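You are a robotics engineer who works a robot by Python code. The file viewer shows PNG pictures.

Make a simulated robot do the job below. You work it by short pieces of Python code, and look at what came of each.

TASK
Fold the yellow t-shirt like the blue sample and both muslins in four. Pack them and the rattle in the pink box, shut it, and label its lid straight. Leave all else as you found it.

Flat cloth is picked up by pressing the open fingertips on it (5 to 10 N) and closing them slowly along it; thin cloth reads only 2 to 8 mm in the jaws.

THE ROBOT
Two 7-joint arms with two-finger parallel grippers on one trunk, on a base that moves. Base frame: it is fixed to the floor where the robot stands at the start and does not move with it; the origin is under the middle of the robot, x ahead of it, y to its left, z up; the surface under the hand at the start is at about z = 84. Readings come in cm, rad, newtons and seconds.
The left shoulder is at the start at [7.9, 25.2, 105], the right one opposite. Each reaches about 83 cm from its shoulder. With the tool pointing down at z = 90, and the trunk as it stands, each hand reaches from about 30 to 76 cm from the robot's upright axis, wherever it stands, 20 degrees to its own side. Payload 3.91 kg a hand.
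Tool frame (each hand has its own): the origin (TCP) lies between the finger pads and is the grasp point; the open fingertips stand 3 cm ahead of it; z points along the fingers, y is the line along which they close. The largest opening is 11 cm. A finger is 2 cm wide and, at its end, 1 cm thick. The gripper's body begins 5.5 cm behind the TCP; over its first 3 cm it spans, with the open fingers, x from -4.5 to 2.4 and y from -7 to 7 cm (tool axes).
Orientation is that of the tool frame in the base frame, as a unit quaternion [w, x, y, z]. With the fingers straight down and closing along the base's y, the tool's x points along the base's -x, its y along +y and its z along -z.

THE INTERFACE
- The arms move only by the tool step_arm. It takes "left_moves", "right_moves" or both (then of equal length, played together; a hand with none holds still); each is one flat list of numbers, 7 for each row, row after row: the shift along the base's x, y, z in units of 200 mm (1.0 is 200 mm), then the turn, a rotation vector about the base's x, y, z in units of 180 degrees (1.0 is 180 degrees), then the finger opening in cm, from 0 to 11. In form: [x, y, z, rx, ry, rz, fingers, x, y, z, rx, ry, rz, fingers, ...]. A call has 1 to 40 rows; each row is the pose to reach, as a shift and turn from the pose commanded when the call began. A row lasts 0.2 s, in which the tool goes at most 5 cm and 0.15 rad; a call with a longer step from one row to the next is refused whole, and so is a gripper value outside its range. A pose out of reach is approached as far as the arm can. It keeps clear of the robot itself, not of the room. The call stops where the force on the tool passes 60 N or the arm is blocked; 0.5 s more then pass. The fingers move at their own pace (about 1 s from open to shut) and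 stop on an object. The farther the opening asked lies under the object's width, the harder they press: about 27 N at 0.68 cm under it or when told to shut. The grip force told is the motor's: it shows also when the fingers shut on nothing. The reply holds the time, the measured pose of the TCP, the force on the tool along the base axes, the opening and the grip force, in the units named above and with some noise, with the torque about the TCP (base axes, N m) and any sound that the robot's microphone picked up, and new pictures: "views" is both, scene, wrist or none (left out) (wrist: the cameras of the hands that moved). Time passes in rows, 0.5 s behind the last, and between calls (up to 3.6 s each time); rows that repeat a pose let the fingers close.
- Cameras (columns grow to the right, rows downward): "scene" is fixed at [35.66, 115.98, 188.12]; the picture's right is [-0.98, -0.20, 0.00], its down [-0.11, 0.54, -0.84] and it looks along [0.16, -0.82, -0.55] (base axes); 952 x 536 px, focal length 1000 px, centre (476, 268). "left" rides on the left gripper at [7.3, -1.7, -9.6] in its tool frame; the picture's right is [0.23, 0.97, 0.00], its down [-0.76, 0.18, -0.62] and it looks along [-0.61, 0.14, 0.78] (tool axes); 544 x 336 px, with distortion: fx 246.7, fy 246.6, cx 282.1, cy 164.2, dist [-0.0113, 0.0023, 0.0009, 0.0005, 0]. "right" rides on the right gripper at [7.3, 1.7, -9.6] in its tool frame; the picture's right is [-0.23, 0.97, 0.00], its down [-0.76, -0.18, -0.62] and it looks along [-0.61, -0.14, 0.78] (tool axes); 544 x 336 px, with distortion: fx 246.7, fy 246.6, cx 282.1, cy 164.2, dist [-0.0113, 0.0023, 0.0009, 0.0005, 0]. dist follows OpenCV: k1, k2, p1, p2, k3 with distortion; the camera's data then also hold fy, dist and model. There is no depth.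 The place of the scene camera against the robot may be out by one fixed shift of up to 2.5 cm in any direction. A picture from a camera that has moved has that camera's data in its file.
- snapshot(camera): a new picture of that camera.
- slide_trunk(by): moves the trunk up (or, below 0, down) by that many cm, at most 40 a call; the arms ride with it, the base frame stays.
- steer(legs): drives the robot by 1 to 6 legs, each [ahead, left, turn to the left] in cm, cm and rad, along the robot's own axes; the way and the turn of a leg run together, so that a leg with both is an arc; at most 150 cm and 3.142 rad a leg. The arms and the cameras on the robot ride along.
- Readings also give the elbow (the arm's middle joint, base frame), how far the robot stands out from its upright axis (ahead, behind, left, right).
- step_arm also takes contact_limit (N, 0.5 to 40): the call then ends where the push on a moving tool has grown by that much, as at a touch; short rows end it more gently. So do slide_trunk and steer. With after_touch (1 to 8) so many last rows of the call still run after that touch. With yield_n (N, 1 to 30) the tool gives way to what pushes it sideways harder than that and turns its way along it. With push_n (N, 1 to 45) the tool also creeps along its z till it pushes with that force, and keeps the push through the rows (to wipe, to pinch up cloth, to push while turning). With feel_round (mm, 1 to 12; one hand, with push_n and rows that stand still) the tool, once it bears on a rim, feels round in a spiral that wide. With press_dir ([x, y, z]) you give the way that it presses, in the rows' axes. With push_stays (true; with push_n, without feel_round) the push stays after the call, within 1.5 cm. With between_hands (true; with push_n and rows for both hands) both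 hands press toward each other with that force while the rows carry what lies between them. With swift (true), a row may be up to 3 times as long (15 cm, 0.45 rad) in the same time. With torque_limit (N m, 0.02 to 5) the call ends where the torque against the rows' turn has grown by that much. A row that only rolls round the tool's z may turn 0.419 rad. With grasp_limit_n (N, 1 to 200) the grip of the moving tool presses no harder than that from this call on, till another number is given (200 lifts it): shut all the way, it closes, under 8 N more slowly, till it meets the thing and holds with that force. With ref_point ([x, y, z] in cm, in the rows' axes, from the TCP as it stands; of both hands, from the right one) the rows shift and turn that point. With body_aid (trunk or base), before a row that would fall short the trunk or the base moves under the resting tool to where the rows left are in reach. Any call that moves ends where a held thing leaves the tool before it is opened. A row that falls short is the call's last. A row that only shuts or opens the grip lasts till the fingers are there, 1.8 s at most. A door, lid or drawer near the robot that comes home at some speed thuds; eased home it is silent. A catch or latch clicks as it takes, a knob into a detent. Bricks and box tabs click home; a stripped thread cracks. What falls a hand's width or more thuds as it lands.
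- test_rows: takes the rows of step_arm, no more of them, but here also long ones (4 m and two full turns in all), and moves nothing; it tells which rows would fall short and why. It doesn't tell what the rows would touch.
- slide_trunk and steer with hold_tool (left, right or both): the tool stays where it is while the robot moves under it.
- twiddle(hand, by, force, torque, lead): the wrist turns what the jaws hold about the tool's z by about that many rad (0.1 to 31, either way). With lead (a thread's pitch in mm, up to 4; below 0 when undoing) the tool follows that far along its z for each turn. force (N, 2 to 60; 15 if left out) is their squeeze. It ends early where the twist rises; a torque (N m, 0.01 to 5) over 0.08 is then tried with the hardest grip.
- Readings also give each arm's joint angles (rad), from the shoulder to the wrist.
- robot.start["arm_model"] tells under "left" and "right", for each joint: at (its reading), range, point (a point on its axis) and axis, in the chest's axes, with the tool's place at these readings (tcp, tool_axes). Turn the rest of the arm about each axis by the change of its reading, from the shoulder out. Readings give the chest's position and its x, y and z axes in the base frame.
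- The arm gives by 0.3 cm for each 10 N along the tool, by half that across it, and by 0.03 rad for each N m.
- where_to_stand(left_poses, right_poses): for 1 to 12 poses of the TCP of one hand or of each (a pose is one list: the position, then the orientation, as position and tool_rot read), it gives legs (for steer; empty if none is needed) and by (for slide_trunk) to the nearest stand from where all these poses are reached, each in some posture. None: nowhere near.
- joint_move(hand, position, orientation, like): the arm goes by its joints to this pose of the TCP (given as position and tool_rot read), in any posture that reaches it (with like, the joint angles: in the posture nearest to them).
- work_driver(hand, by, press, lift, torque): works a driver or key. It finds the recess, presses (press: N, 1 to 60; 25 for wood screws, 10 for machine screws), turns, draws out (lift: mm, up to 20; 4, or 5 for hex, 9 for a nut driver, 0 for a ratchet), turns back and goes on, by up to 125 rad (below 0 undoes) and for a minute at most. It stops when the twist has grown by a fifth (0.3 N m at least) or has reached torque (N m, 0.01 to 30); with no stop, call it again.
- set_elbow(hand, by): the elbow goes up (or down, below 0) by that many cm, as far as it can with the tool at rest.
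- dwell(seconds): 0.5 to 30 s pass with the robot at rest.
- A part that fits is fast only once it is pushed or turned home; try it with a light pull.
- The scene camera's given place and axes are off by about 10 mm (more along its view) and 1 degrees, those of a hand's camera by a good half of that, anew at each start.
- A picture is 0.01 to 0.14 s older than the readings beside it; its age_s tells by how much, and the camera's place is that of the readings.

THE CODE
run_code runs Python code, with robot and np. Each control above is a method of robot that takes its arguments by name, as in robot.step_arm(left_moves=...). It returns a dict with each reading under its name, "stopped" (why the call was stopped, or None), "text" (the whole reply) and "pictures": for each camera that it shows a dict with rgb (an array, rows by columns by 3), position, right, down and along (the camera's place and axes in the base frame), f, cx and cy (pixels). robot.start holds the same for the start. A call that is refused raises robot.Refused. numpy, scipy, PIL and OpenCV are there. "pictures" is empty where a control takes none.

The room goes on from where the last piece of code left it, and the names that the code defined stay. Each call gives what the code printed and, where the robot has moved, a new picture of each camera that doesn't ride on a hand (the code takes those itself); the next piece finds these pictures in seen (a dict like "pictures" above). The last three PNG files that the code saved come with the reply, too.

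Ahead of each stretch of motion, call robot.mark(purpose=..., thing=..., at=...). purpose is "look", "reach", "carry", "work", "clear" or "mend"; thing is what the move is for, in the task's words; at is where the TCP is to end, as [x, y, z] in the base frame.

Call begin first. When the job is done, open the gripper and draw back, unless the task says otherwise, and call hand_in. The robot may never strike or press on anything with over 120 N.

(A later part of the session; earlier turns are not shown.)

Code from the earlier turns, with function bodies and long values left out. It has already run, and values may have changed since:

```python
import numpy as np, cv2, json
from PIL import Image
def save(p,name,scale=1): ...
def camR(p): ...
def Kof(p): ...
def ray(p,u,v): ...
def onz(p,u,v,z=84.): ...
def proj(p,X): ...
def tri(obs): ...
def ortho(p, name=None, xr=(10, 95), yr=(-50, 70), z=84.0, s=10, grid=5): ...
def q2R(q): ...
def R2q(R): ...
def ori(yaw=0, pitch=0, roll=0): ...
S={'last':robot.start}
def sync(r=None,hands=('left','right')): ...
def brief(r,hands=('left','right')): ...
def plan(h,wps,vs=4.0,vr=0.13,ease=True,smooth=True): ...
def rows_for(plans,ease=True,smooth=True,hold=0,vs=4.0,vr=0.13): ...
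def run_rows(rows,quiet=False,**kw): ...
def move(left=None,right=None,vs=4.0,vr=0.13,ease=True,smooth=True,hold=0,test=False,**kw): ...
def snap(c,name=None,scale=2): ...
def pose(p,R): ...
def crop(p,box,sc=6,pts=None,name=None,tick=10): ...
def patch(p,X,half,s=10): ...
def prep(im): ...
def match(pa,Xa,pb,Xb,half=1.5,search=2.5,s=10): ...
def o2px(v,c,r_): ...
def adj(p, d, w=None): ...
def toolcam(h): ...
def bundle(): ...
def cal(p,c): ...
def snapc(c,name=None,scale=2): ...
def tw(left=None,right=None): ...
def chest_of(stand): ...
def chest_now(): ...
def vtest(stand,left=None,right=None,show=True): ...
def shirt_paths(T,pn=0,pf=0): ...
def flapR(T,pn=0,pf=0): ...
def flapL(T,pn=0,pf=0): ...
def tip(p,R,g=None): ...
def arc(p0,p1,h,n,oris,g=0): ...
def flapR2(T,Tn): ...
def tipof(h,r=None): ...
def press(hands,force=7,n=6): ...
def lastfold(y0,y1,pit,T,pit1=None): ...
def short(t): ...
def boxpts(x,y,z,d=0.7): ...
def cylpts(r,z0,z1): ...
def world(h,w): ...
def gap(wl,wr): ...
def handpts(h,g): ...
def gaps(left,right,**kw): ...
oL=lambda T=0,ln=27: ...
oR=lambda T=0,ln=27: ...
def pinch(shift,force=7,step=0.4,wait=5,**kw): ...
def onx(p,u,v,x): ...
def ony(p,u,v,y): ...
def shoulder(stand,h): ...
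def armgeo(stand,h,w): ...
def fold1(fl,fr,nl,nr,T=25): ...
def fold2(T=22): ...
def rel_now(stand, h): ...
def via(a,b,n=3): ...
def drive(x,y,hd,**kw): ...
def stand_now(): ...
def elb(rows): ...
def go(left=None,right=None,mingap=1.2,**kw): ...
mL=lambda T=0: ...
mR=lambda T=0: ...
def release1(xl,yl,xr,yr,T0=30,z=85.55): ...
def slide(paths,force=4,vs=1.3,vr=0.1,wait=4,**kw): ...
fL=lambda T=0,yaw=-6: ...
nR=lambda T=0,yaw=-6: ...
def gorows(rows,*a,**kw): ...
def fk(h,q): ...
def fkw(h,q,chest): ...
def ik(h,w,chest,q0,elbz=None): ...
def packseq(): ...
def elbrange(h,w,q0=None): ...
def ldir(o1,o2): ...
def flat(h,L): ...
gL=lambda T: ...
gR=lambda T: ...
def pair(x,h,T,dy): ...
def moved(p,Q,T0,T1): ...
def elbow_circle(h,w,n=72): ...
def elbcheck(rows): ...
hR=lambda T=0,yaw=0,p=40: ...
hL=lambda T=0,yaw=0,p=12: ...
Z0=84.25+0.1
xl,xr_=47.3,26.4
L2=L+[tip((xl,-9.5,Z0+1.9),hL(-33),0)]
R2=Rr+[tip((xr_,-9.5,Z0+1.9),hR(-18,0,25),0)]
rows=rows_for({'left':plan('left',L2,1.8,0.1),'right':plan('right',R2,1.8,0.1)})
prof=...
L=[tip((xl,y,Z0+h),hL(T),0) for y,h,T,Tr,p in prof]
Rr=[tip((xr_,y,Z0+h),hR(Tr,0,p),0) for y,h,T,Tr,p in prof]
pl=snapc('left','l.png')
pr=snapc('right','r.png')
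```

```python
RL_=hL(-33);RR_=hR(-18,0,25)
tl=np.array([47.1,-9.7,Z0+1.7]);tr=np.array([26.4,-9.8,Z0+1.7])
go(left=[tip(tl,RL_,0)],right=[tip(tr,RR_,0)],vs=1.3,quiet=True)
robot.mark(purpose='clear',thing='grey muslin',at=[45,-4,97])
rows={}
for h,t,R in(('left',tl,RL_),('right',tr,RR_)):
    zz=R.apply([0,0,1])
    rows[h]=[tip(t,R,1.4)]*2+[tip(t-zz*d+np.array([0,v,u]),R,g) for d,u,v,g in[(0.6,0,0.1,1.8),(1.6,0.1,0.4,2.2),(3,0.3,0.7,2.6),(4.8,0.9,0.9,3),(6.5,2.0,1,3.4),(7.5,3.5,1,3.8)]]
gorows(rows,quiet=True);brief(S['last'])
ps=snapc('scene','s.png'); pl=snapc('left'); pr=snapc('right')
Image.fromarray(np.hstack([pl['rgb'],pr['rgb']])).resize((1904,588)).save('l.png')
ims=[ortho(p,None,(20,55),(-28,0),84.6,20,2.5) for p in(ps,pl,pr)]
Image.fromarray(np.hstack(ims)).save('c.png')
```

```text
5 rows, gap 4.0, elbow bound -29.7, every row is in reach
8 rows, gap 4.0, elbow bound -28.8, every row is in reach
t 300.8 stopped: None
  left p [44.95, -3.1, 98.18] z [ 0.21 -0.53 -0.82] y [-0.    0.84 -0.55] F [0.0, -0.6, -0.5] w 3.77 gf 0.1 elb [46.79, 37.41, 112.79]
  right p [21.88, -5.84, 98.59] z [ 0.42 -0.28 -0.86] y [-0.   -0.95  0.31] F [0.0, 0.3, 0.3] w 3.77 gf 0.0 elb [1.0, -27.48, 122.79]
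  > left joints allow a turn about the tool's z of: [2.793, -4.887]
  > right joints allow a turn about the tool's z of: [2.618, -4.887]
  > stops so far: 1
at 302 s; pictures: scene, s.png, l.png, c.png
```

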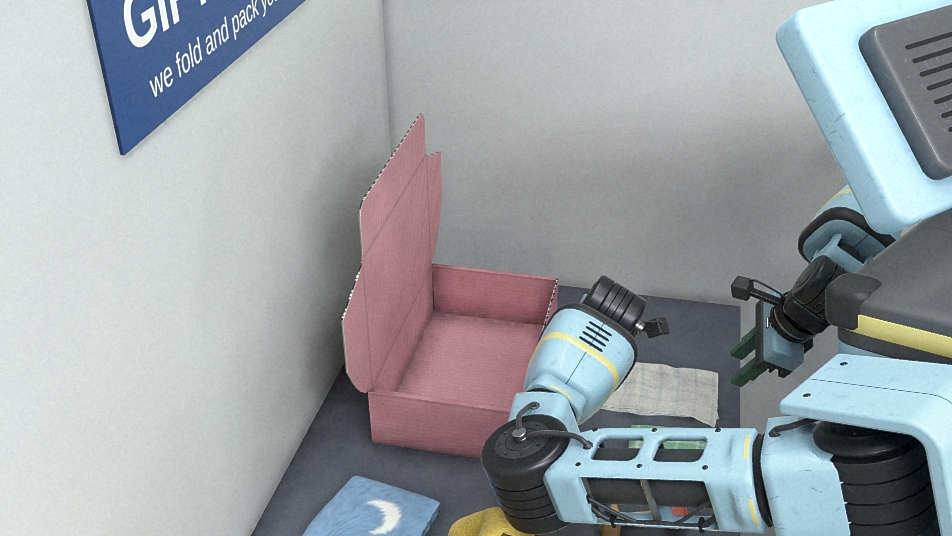

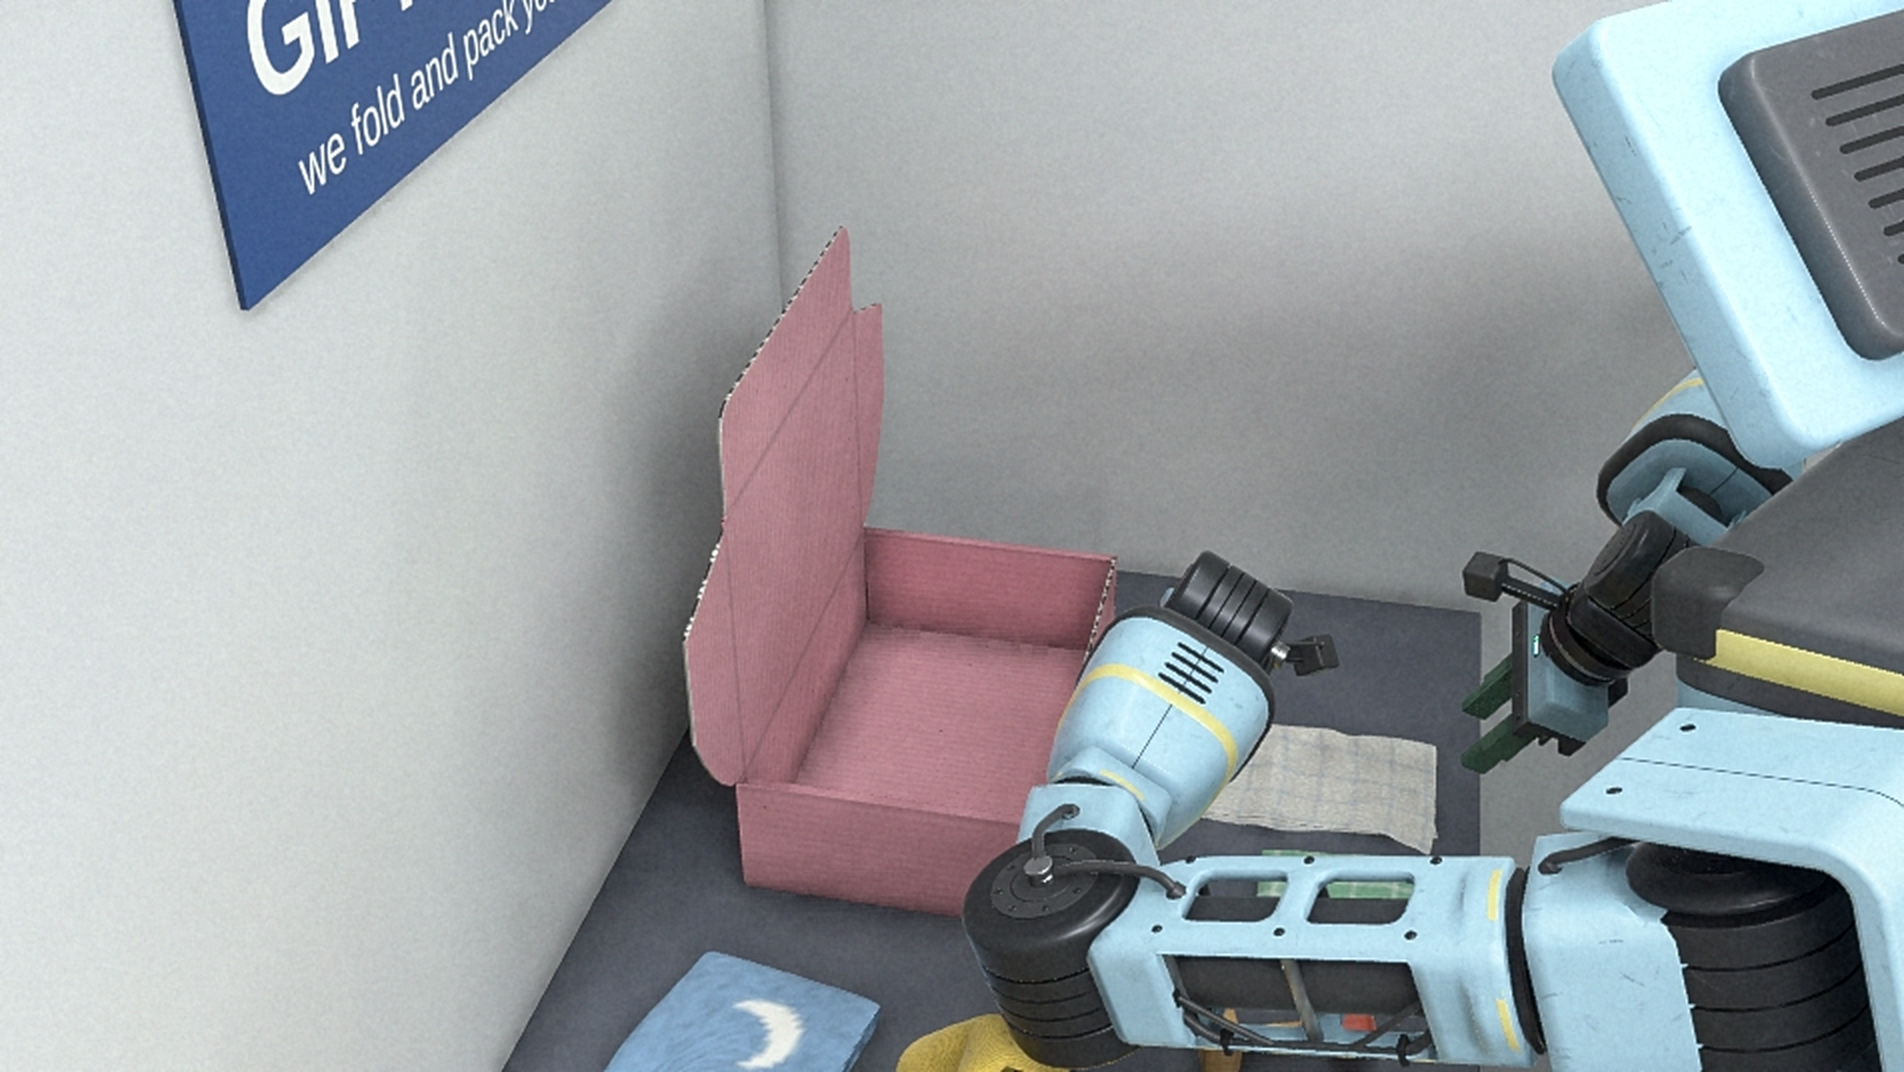

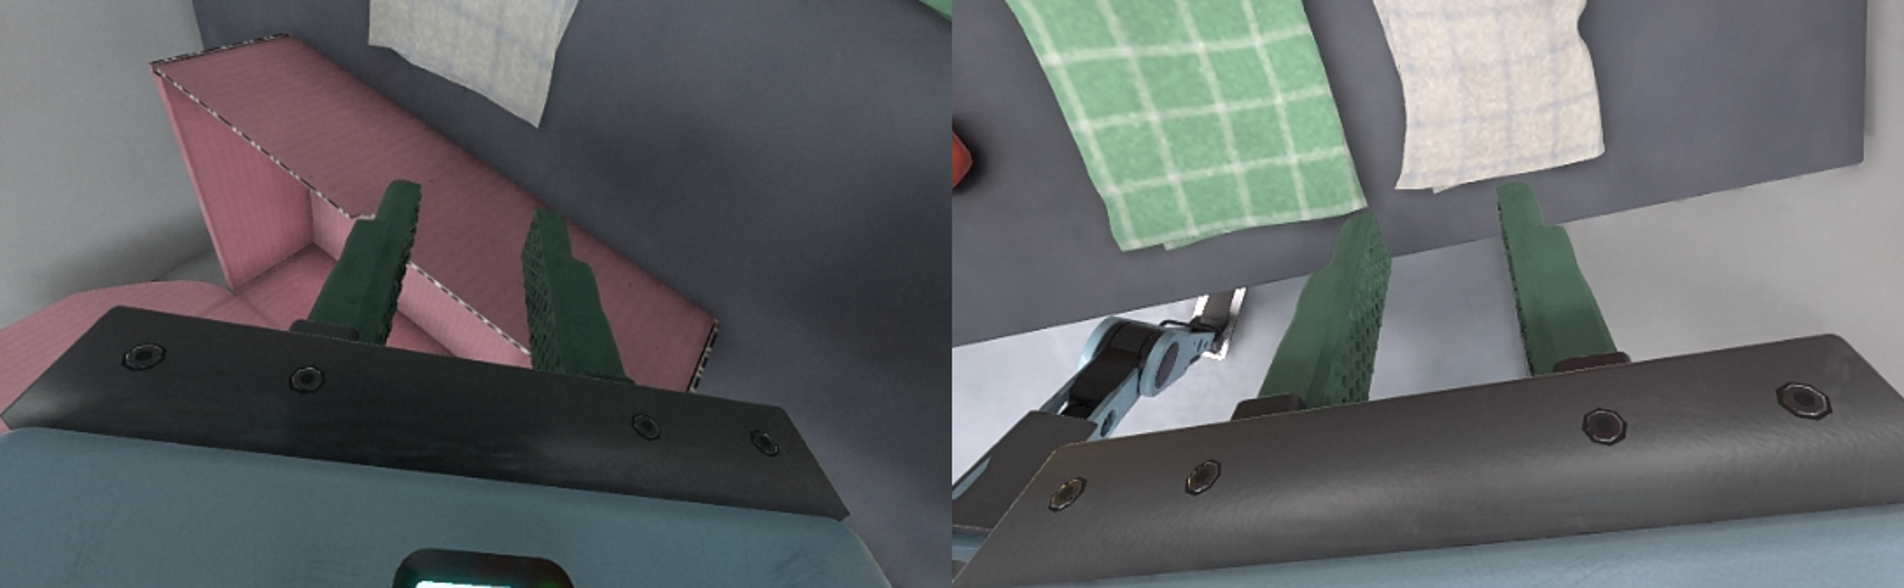

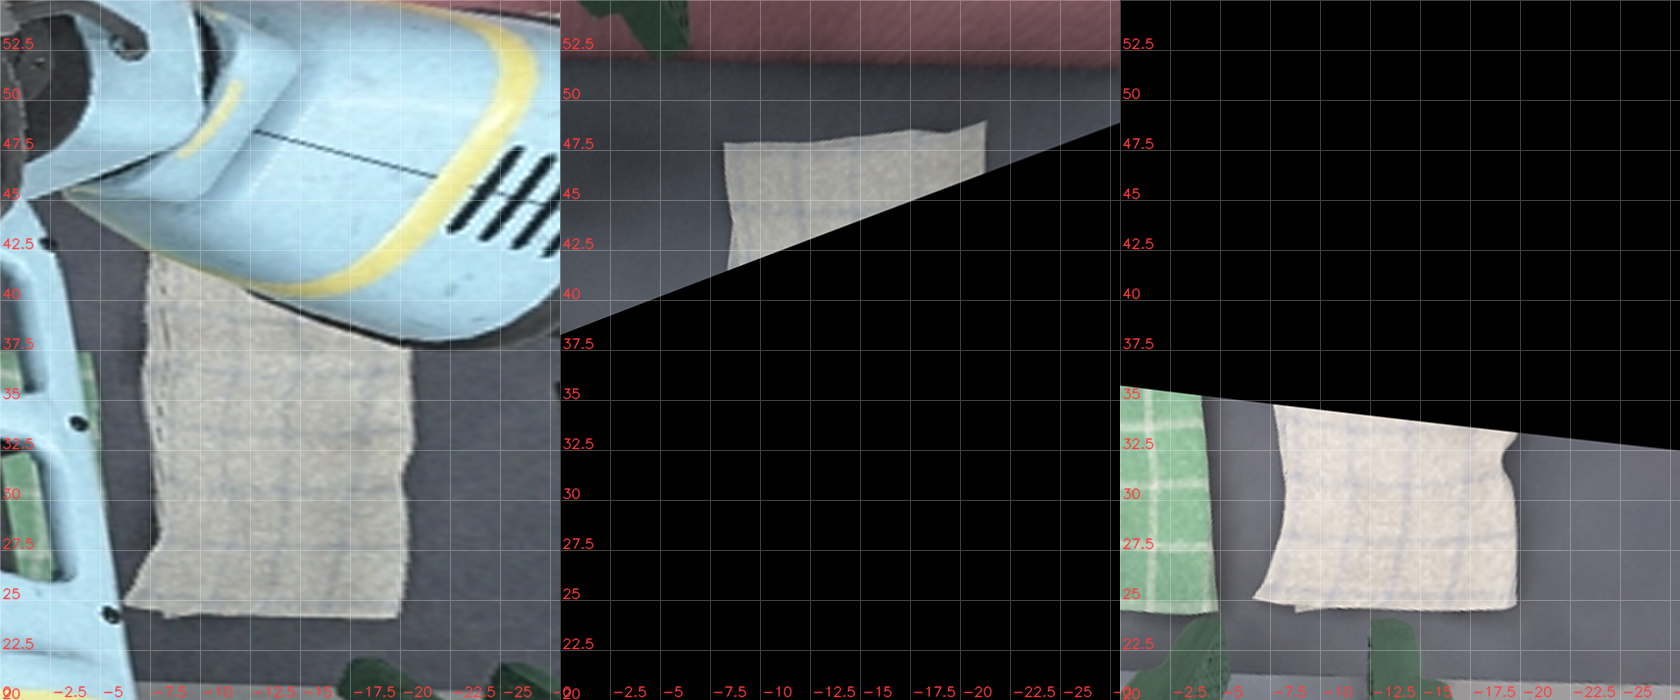

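```python
L=[tip((46,-5,104),ori(0,12,-18),3.8),tip((47,-6.5,114),ori(0,12,0),3.8)]
for ry,rp in[(45,58),(35,58),(25,55)]:
    Rr=[tip((25,-6,103),ori(-135,-10,8),4),tip((26,-5,108),ori(-85,5,10),4),tip((27,-2,110),ori(-35,22,8),4),tip((28,2,111),ori(ry-35,42,3),4),tip((29.5,6,111),ori(ry,rp),4)]
    rows=rows_for({'left':plan('left',L,3,0.14),'right':plan('right',Rr,3,0.14)})
    gorows(rows,dry=True)
elbcheck(rows)
```

```text
30 rows, gap 2.9, elbow bound -31.0, every row is in reach
NOT MOVED
29 rows, gap 2.9, elbow bound -30.7, every row is in reach
NOT MOVED
28 rows, gap 2.9, elbow bound -30.1, every row is in reach
NOT MOVED
left 
  0: low 97 up 138 j5 -2.17 j6 0.32 j7 -0.28 e0.0 d46
  4: low 99 up 140 j5 -1.63 j6 0.33 j7 -0.75 e0.0 d47
  8: low 101 up 142 j5 -1.19 j6 0.40 j7 -1.15 e0.0 d48
  12: low 104 up 143 j5 -0.90 j6 0.53 j7 -1.41 e0.0 d49
  15: low 106 up 144 j5 -0.76 j6 0.65 j7 -1.54 e0.0 d51
  19: low 109 up 144 j5 -0.64 j6 0.81 j7 -1.65 e0.0 d53
  23: low 113 up 144 j5 -0.57 j6 1.00 j7 -1.74 e0.0 d56
  27: low 117 up 143 j5 -0.54 j6 1.18 j7 -1.80 e0.0 d58
right 
  0: low 92 up 143 j5 -2.34 j6 0.81 j7 1.77 e0.0 d29
  4: low 96 up 147 j5 -1.56 j6 0.45 j7 0.48 e0.0 d33
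  8: low 99 up 150 j5 -0.95 j6 0.50 j7 -0.57 e0.0 d35
  12: low 101 up 152 j5 -0.79 j6 0.52 j7 -1.18 e0.0 d36
  15: low 101 up 154 j5 -0.88 j6 0.40 j7 -1.44 e0.0 d34
  19: low 100 up 154 j5 -1.61 j6 0.34 j7 -1.16 e0.0 d31
  23: low 96 up 154 j5 -2.86 j6 0.51 j7 -0.34 e0.0 d26
  27: low 95 up 142 j5 -2.86 j6 0.54 j7 -1.27 e0.1 d27
at 302 s; pictures: scene
```

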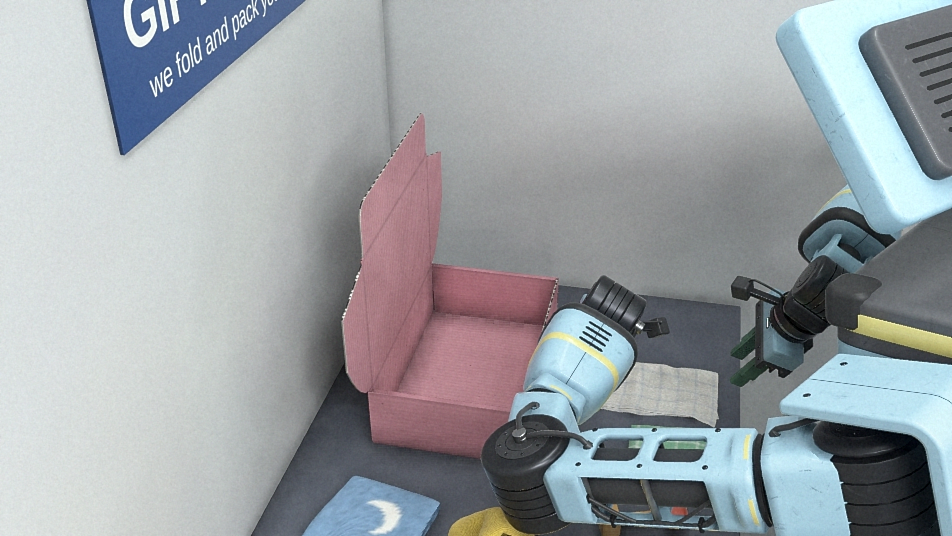

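```python
ry,rp=45,58
Rr=[tip((24,-6,103),ori(-135,-10,8),4),tip((25,-5,108),ori(-85,5,10),4),tip((26.5,-2,110),ori(-35,22,8),4),tip((28,2,111),ori(ry-35,42,3),4),tip((29.5,6,111),ori(ry,rp),4)]
rows=rows_for({'left':plan('left',L,3,0.14),'right':plan('right',Rr,3,0.14)})
robot.mark(purpose='mend',thing='yellow t-shirt',at=[27.7,4.2,112.6])
gorows(rows,quiet=True);brief(S['last'])
ps=snapc('scene','s.png'); pl=snapc('left','l.png'); pr=snapc('right','r.png')
```

```text
30 rows, gap 3.8, elbow bound -31.0, every row is in reach
t 308.3 stopped: None
  left p [46.41, -6.49, 116.94] z [ 0.2  -0.   -0.98] y [-0.  1. -0.] F [-0.2, -0.2, 0.0] w 3.77 gf 0.1 elb [42.21, 23.69, 128.89]
  right p [27.73, 4.28, 112.61] z [ 0.6   0.6  -0.53] y [-0.71  0.71 -0.  ] F [-0.1, 0.0, 0.0] w 4.08 gf 0.0 elb [-4.0, -28.5, 131.61]
  > left joints allow a turn about the tool's z of: [1.396, -4.538]
  > right joints allow a turn about the tool's z of: [6.109, -1.222]
  > stops so far: 1
at 310 s; pictures: scene, s.png, l.png, r.png
```

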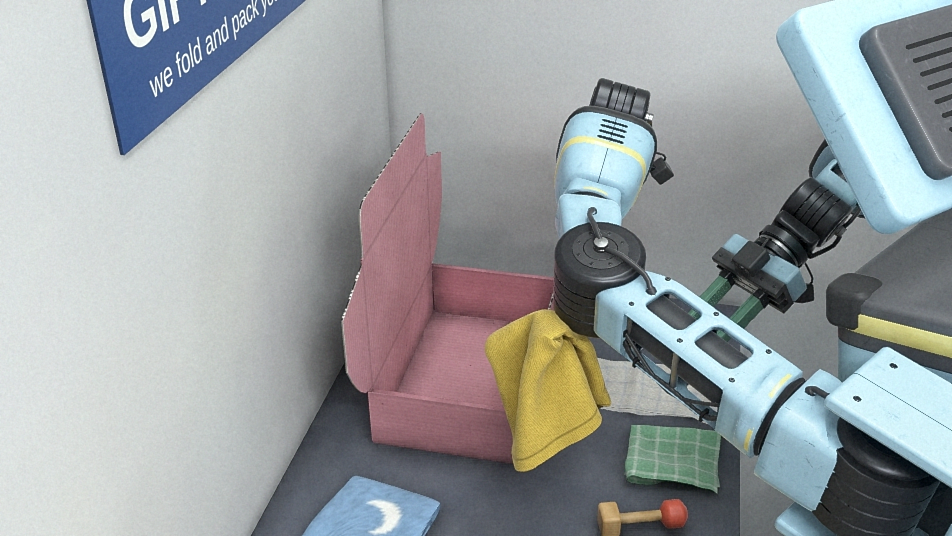

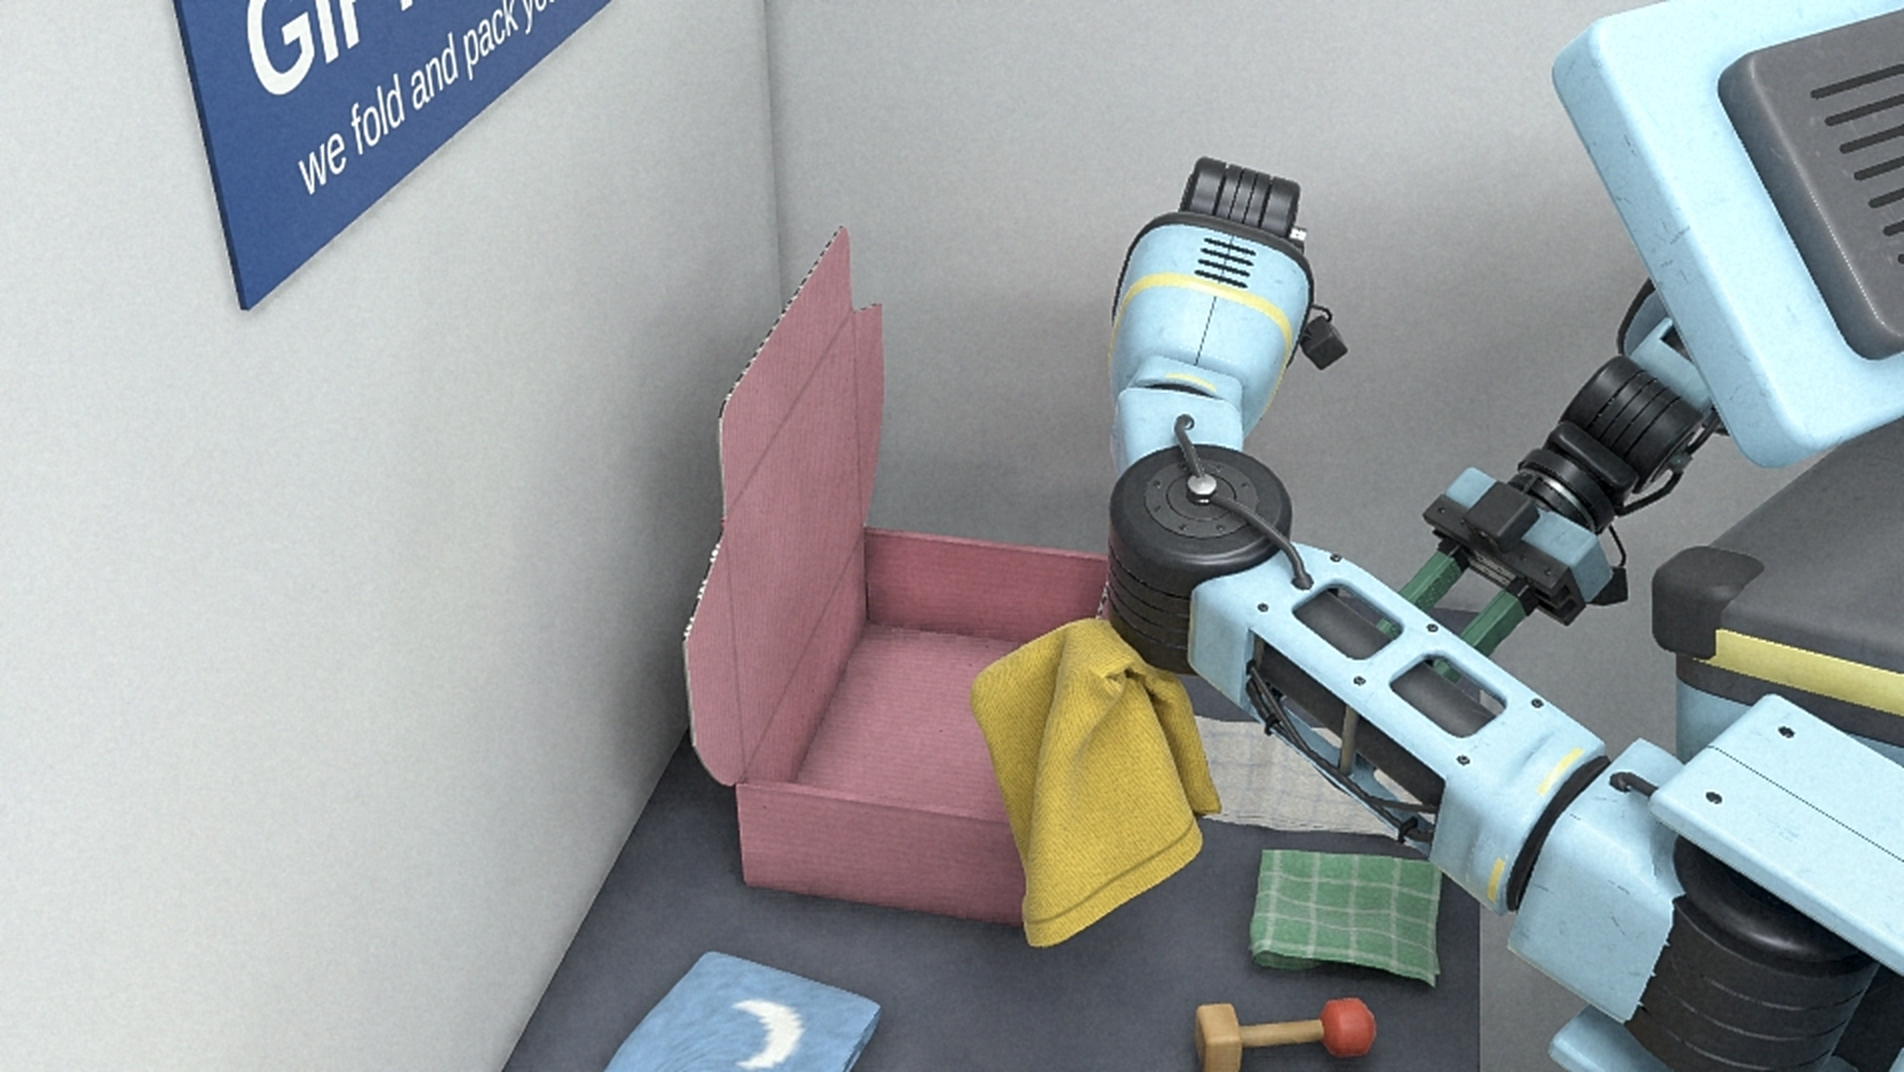

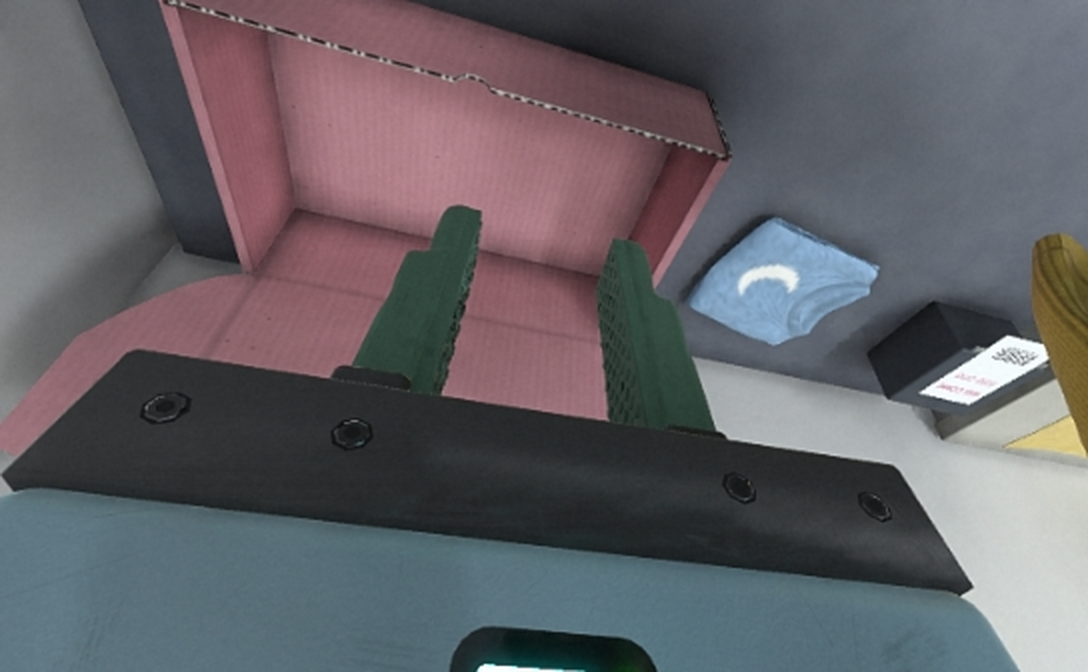

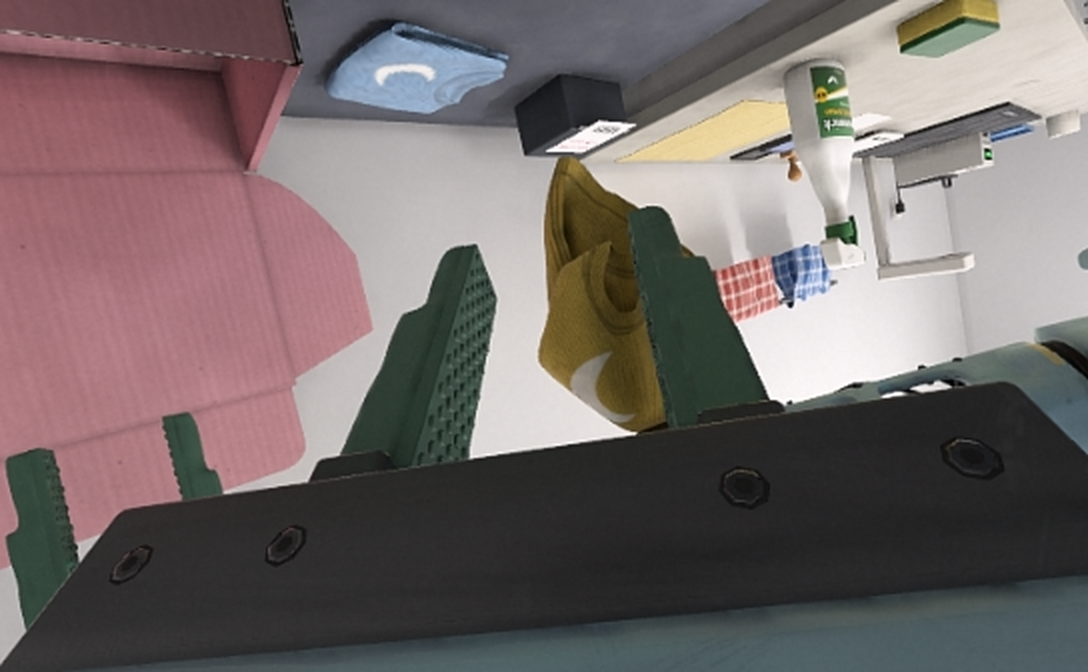

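```python
ps=snapc('scene');pr=snapc('right');pl=snapc('left')
crop(pr,(255,65,375,225),6,name='r.png');crop(ps,(475,295,625,480),5,name='c.png')
print('hem R',tri([(pr,283,79),(ps,521,472)]))
print('fold R',tri([(pr,269,178),(ps,486,346)]))
print('elbow',proj(pr,S['last']['left_elbow']))
```

```text
hem R (array([ 50.35242953,  25.36016782, 101.2881925 ]), [array([ 1.5, -1.9]), array([-1.7, -2.7])])
fold R (array([ 55.07146652,  21.79220317, 117.41349071]), [array([ 0.8, -1.7]), array([-0.4, -2.8])])
elbow [[344.63755095 249.65108621]]
at 311 s; pictures: r.png, c.png
```

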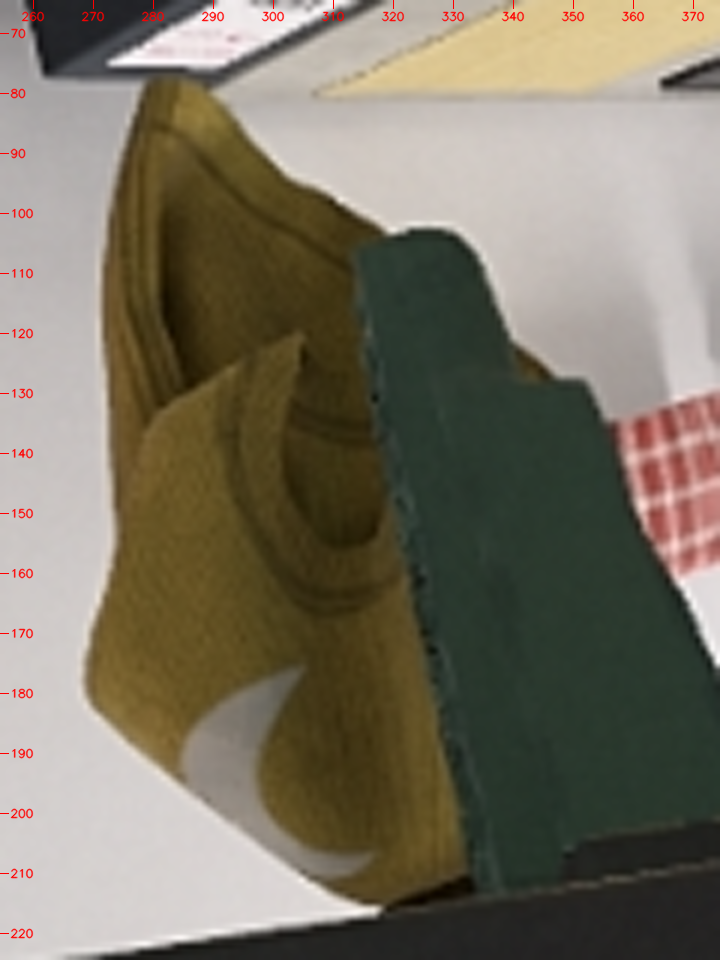

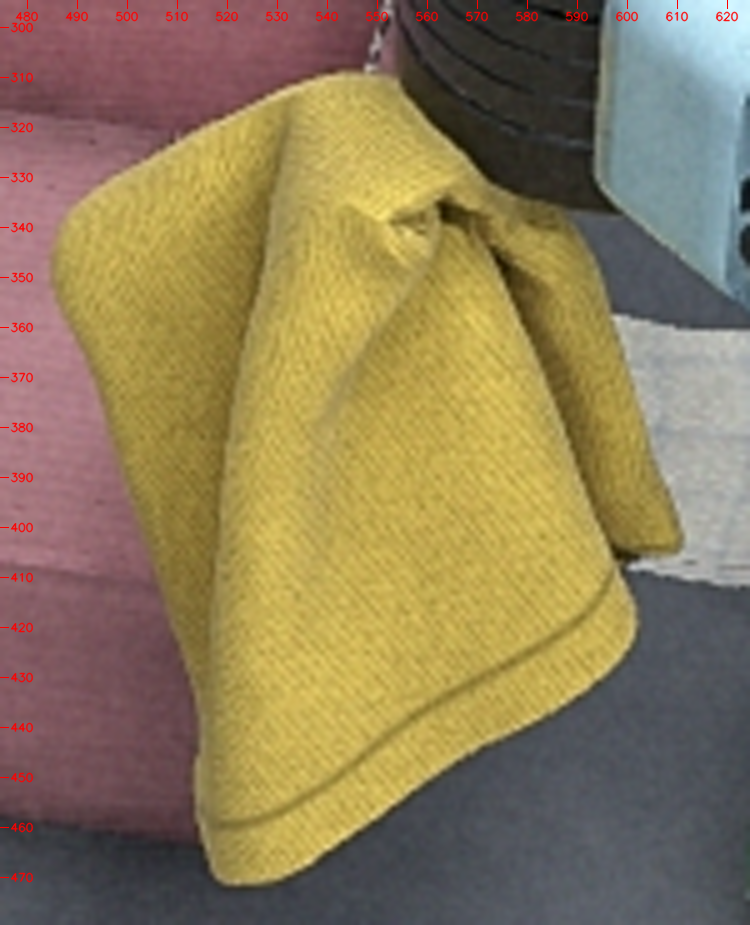

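```python
print('attach',tri([(pr,328,213),(ps,565,326)]))
print('hem L',tri([(pr,346,127),(ps,601,420)]))
A=tri([(pr,328,213),(ps,565,326)])[0]
o=np.array(ps['position']);d=ray(ps,611,403)
for t in range(112,126,2):
    X=o+d*t;print(t,np.round(X,1),round(np.linalg.norm(X-A),1),np.round(proj(pr,X)[0]))
prA=pr;psA=ps
ch=chest_now();p_,R_,pts=fkw('left',np.array(S['last']['left_joint angles']),ch);print(np.round(pts,1))
```

```text
attach (array([ 45.49319852,  25.18328925, 123.89469117]), [array([ 0.8, -1.9]), array([-0.3, -2.9])])
hem L (array([ 40.66800771,  26.41593402, 111.47351867]), [array([-0.7,  0.7]), array([0.7, 1. ])])
112 [ 39.7  29.3 116.7] 10.1 [369. 160.]
114 [ 39.7  27.8 115.4] 10.6 [361. 153.]
116 [ 39.8  26.3 114.2] 11.3 [353. 146.]
118 [ 39.8  24.7 112.9] 12.4 [344. 138.]
120 [ 39.8  23.2 111.6] 13.7 [335. 130.]
122 [ 39.9  21.7 110.3] 15.1 [325. 122.]
124 [ 39.9  20.1 109. ] 16.7 [315. 113.]
[[ 12.   38.2 124.3]
 [ 16.1  44.  124.3]
 [ 24.4  38.6 125.5]
 [ 42.2  23.7 128.9]
 [ 44.4  13.9 131.1]
 [ 42.5  -6.5 135.5]
 [ 43.7  -6.5 130.1]]
at 311 s; pictures: none, as the robot has not moved
```

```python
L=[tip((55,-2.5,114),ori(3,9),3.8),tip((62,3.5,113.5),ori(5,6),3.8)]
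Rr=[tip((32,12,114),ori(40,60),6),tip((34.5,18,116),ori(35,62),8)]
rows=rows_for({'left':plan('left',L,2.2,0.12),'right':plan('right',Rr,2.2,0.12)},hold=1)
elbcheck(rows)
robot.mark(purpose='mend',thing='yellow t-shirt',at=[32.3,16.5,117.4])
gorows(rows,quiet=True);brief(S['last'])
ps=snapc('scene','s.png'); pl=snapc('left'); pr=snapc('right','r.png')
```

```text
left 
  0: low 117 up 143 j5 -0.55 j6 1.19 j7 -1.81 e0.0 d58
  1: low 117 up 142 j5 -0.57 j6 1.21 j7 -1.84 e0.0 d59
  3: low 118 up 141 j5 -0.59 j6 1.24 j7 -1.89 e0.0 d59
  4: low 119 up 141 j5 -0.60 j6 1.26 j7 -1.92 e0.0 d60
  6: low 119 up 140 j5 -0.62 j6 1.29 j7 -1.98 e0.0 d60
  7: low 119 up 140 j5 -0.63 j6 1.30 j7 -2.01 e0.0 d60
  9: low 120 up 139 j5 -0.64 j6 1.32 j7 -2.05 e0.0 d61
  10: low 120 up 139 j5 -0.64 j6 1.32 j7 -2.05 e0.0 d61
right 
  0: low 95 up 139 j5 -2.86 j6 0.11 j7 -1.62 e0.1 d31
  1: low 96 up 139 j5 -2.86 j6 0.17 j7 -1.57 e0.1 d31
  3: low 96 up 140 j5 -2.86 j6 0.27 j7 -1.47 e0.1 d31
  4: low 97 up 140 j5 -2.86 j6 0.33 j7 -1.42 e0.1 d31
  6: low 97 up 142 j5 -2.86 j6 0.42 j7 -1.31 e0.1 d31
  7: low 97 up 142 j5 -2.86 j6 0.46 j7 -1.26 e0.1 d31
  9: low 98 up 143 j5 -2.86 j6 0.52 j7 -1.17 e0.1 d32
  10: low 98 up 143 j5 -2.86 j6 0.52 j7 -1.17 e0.1 d32
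11 rows, gap 9.7, elbow bound -30.8, every row is in reach
t 313.9 stopped: None
  left p [61.73, 3.52, 116.52] z [ 0.11  0.01 -0.99] y [-0.09  1.   -0.  ] F [0.0, -0.1, 0.3] w 3.77 gf 0.2 elb [46.17, 30.29, 128.58]
  right p [32.34, 16.62, 117.42] z [ 0.72  0.51 -0.47] y [-0.58  0.82  0.01] F [-0.1, 0.4, 0.0] w 8.05 gf 0.1 elb [8.7, -22.4, 126.92]
  > left joints allow a turn about the tool's z of: [1.047, -4.887]
  > right joints allow a turn about the tool's z of: [4.014, -1.745]
  > stops so far: 1
at 314 s; pictures: scene, s.png, r.png
```

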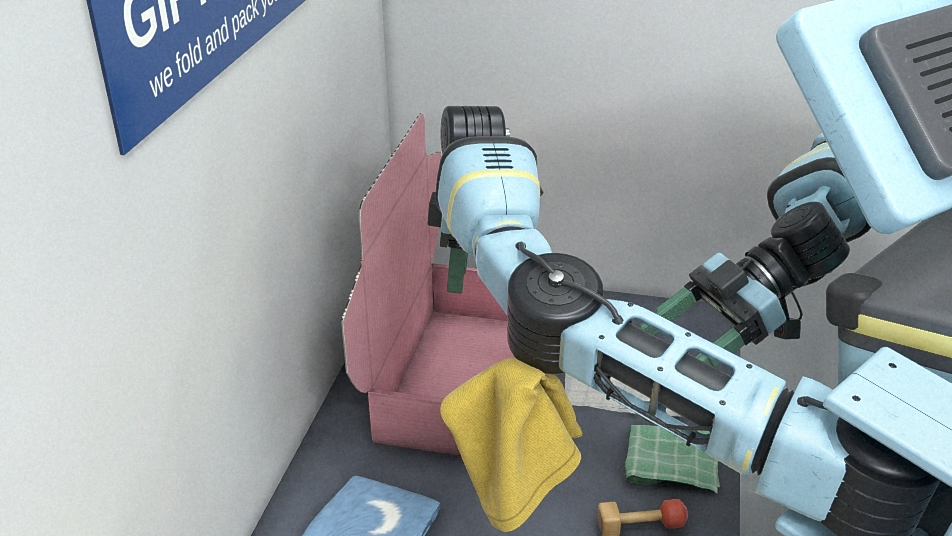

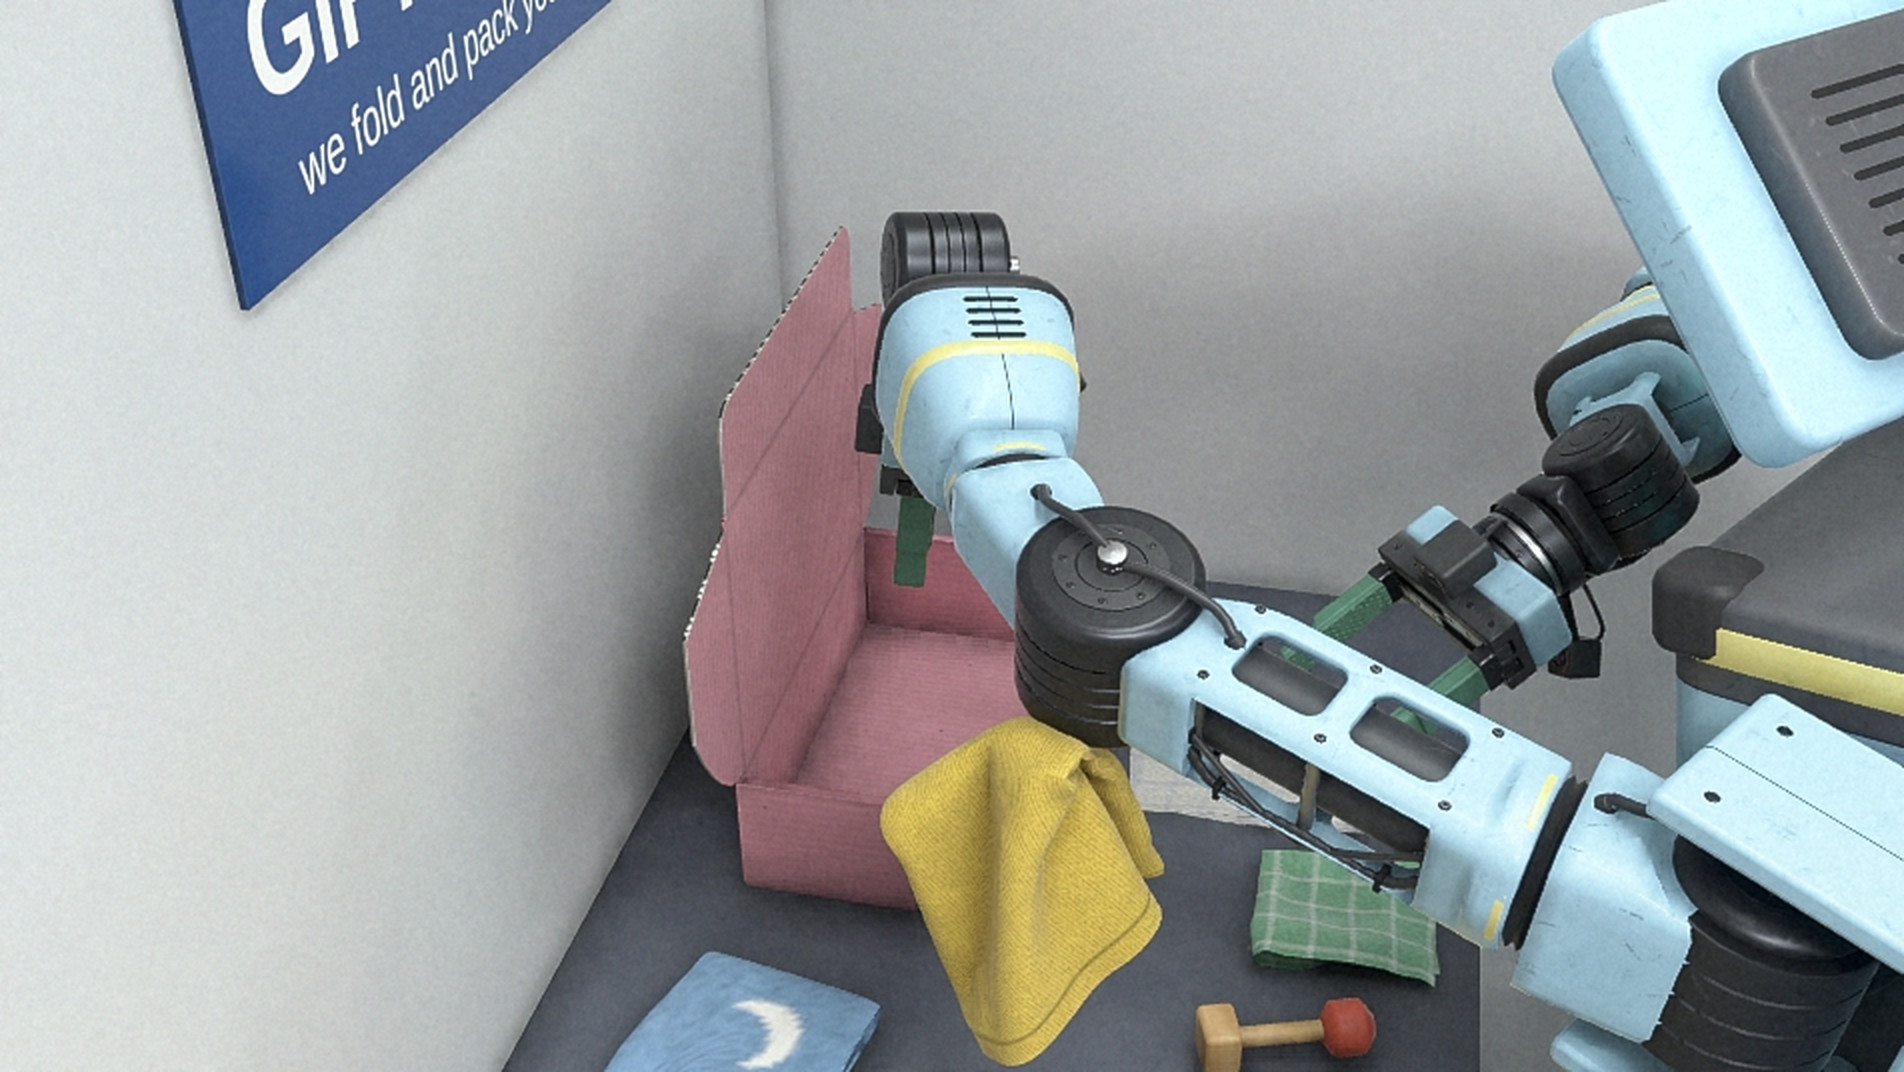

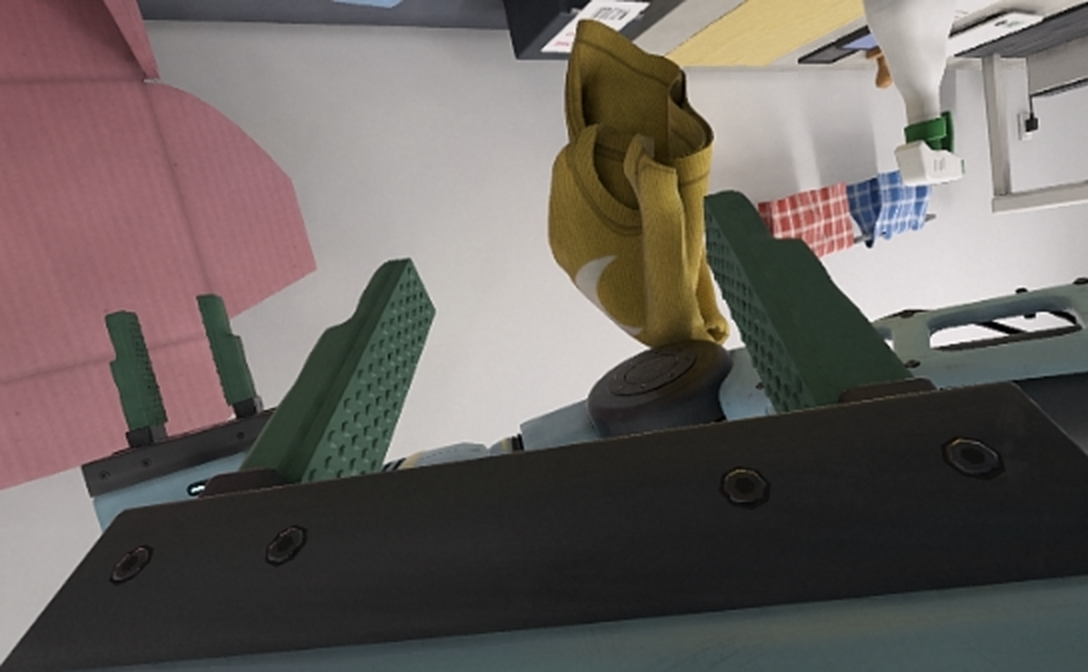

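```python
ps=snapc('scene');pr=snapc('right')
crop(pr,(260,0,390,190),6,name='r.png');crop(ps,(430,345,600,536),5,name='c.png')
```

```text
at 314 s; pictures: r.png, c.png
```

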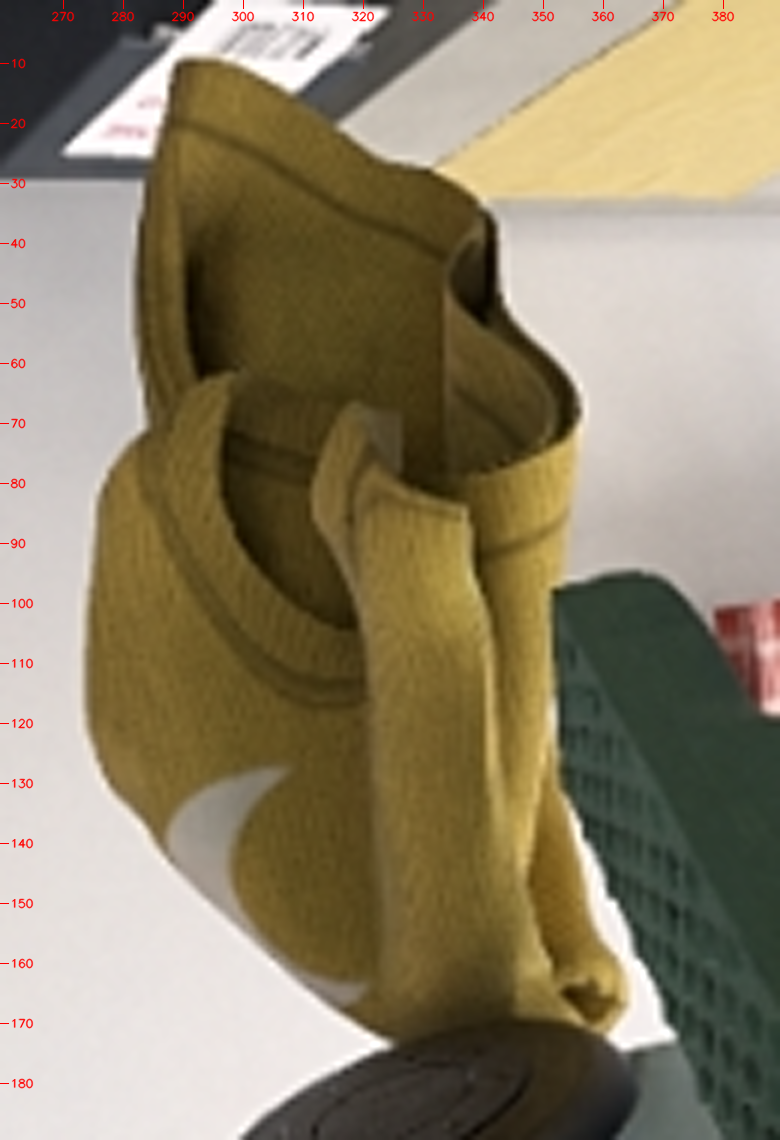

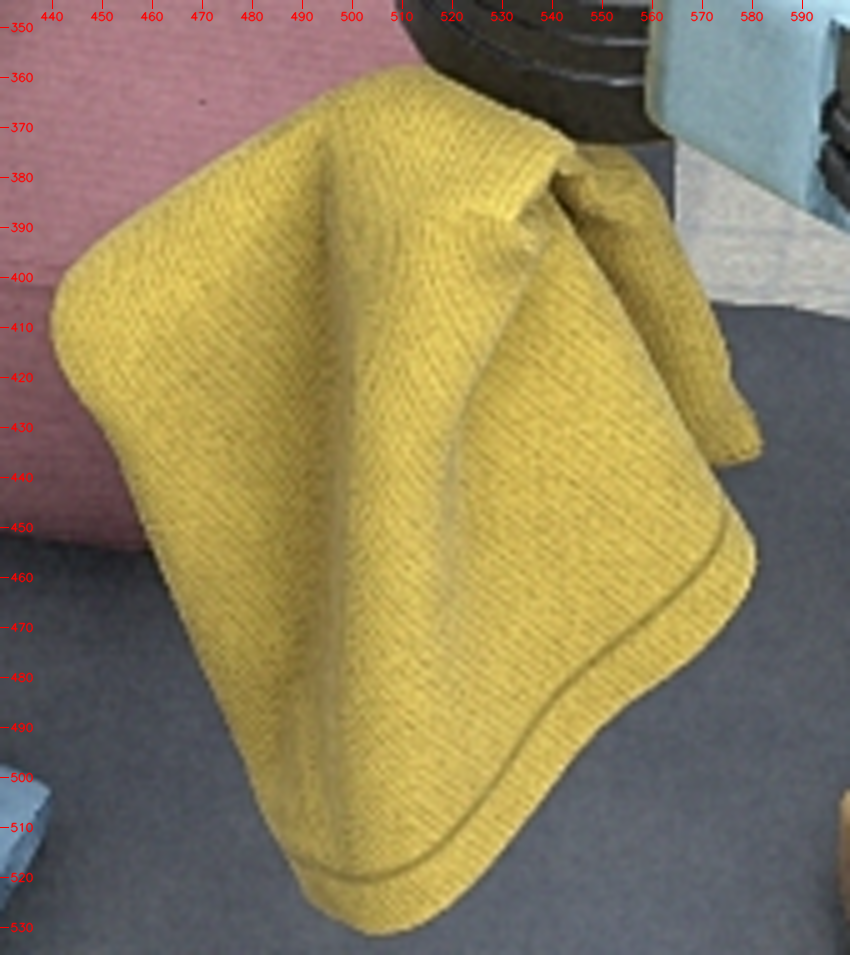

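```python
for nme,a,b in[('shoulderL',(337,85),(582,435)),('shoulderL2',(325,79),(582,435)),('hemL',(355,70),(580,455)),('crumple',(361,166),(541,378)),('collar top',(338,165),(557,378)),('hemR',(292,10),(505,531)),('foldR',(276,122),(440,407))]:
    X,res=tri([(pr,*a),(ps,*b)]);print(nme,np.round(X,1),res)
print(np.round(pr['position'],1))
```

```text
shoulderL [ 42.7  30.5 112.9] [array([ 1.1, -1.4]), array([-0.8, -1.4])]
shoulderL2 [ 42.8  29.4 112. ] [array([ 2. , -2.6]), array([-1.4, -2.6])]
hemL [ 42.5  32.9 111.8] [array([-0.6,  0.7]), array([0.5, 0.7])]
crumple [ 46.6  35.5 123.8] [array([-1.3,  2.2]), array([0.8, 3.3])]
collar top [ 45.6  31.5 121.8] [array([ 2. , -3.5]), array([-0.9, -4.6])]
hemR [ 51.3  33.7 100.4] [array([ 5.1, -7.1]), array([-5. , -7.8])]
foldR [ 58.7  30.9 115.1] [array([ 0.9, -1.6]), array([-0.5, -2.6])]
[ 22.2  11.7 115.7]
at 314 s; pictures: none, as the robot has not moved
```

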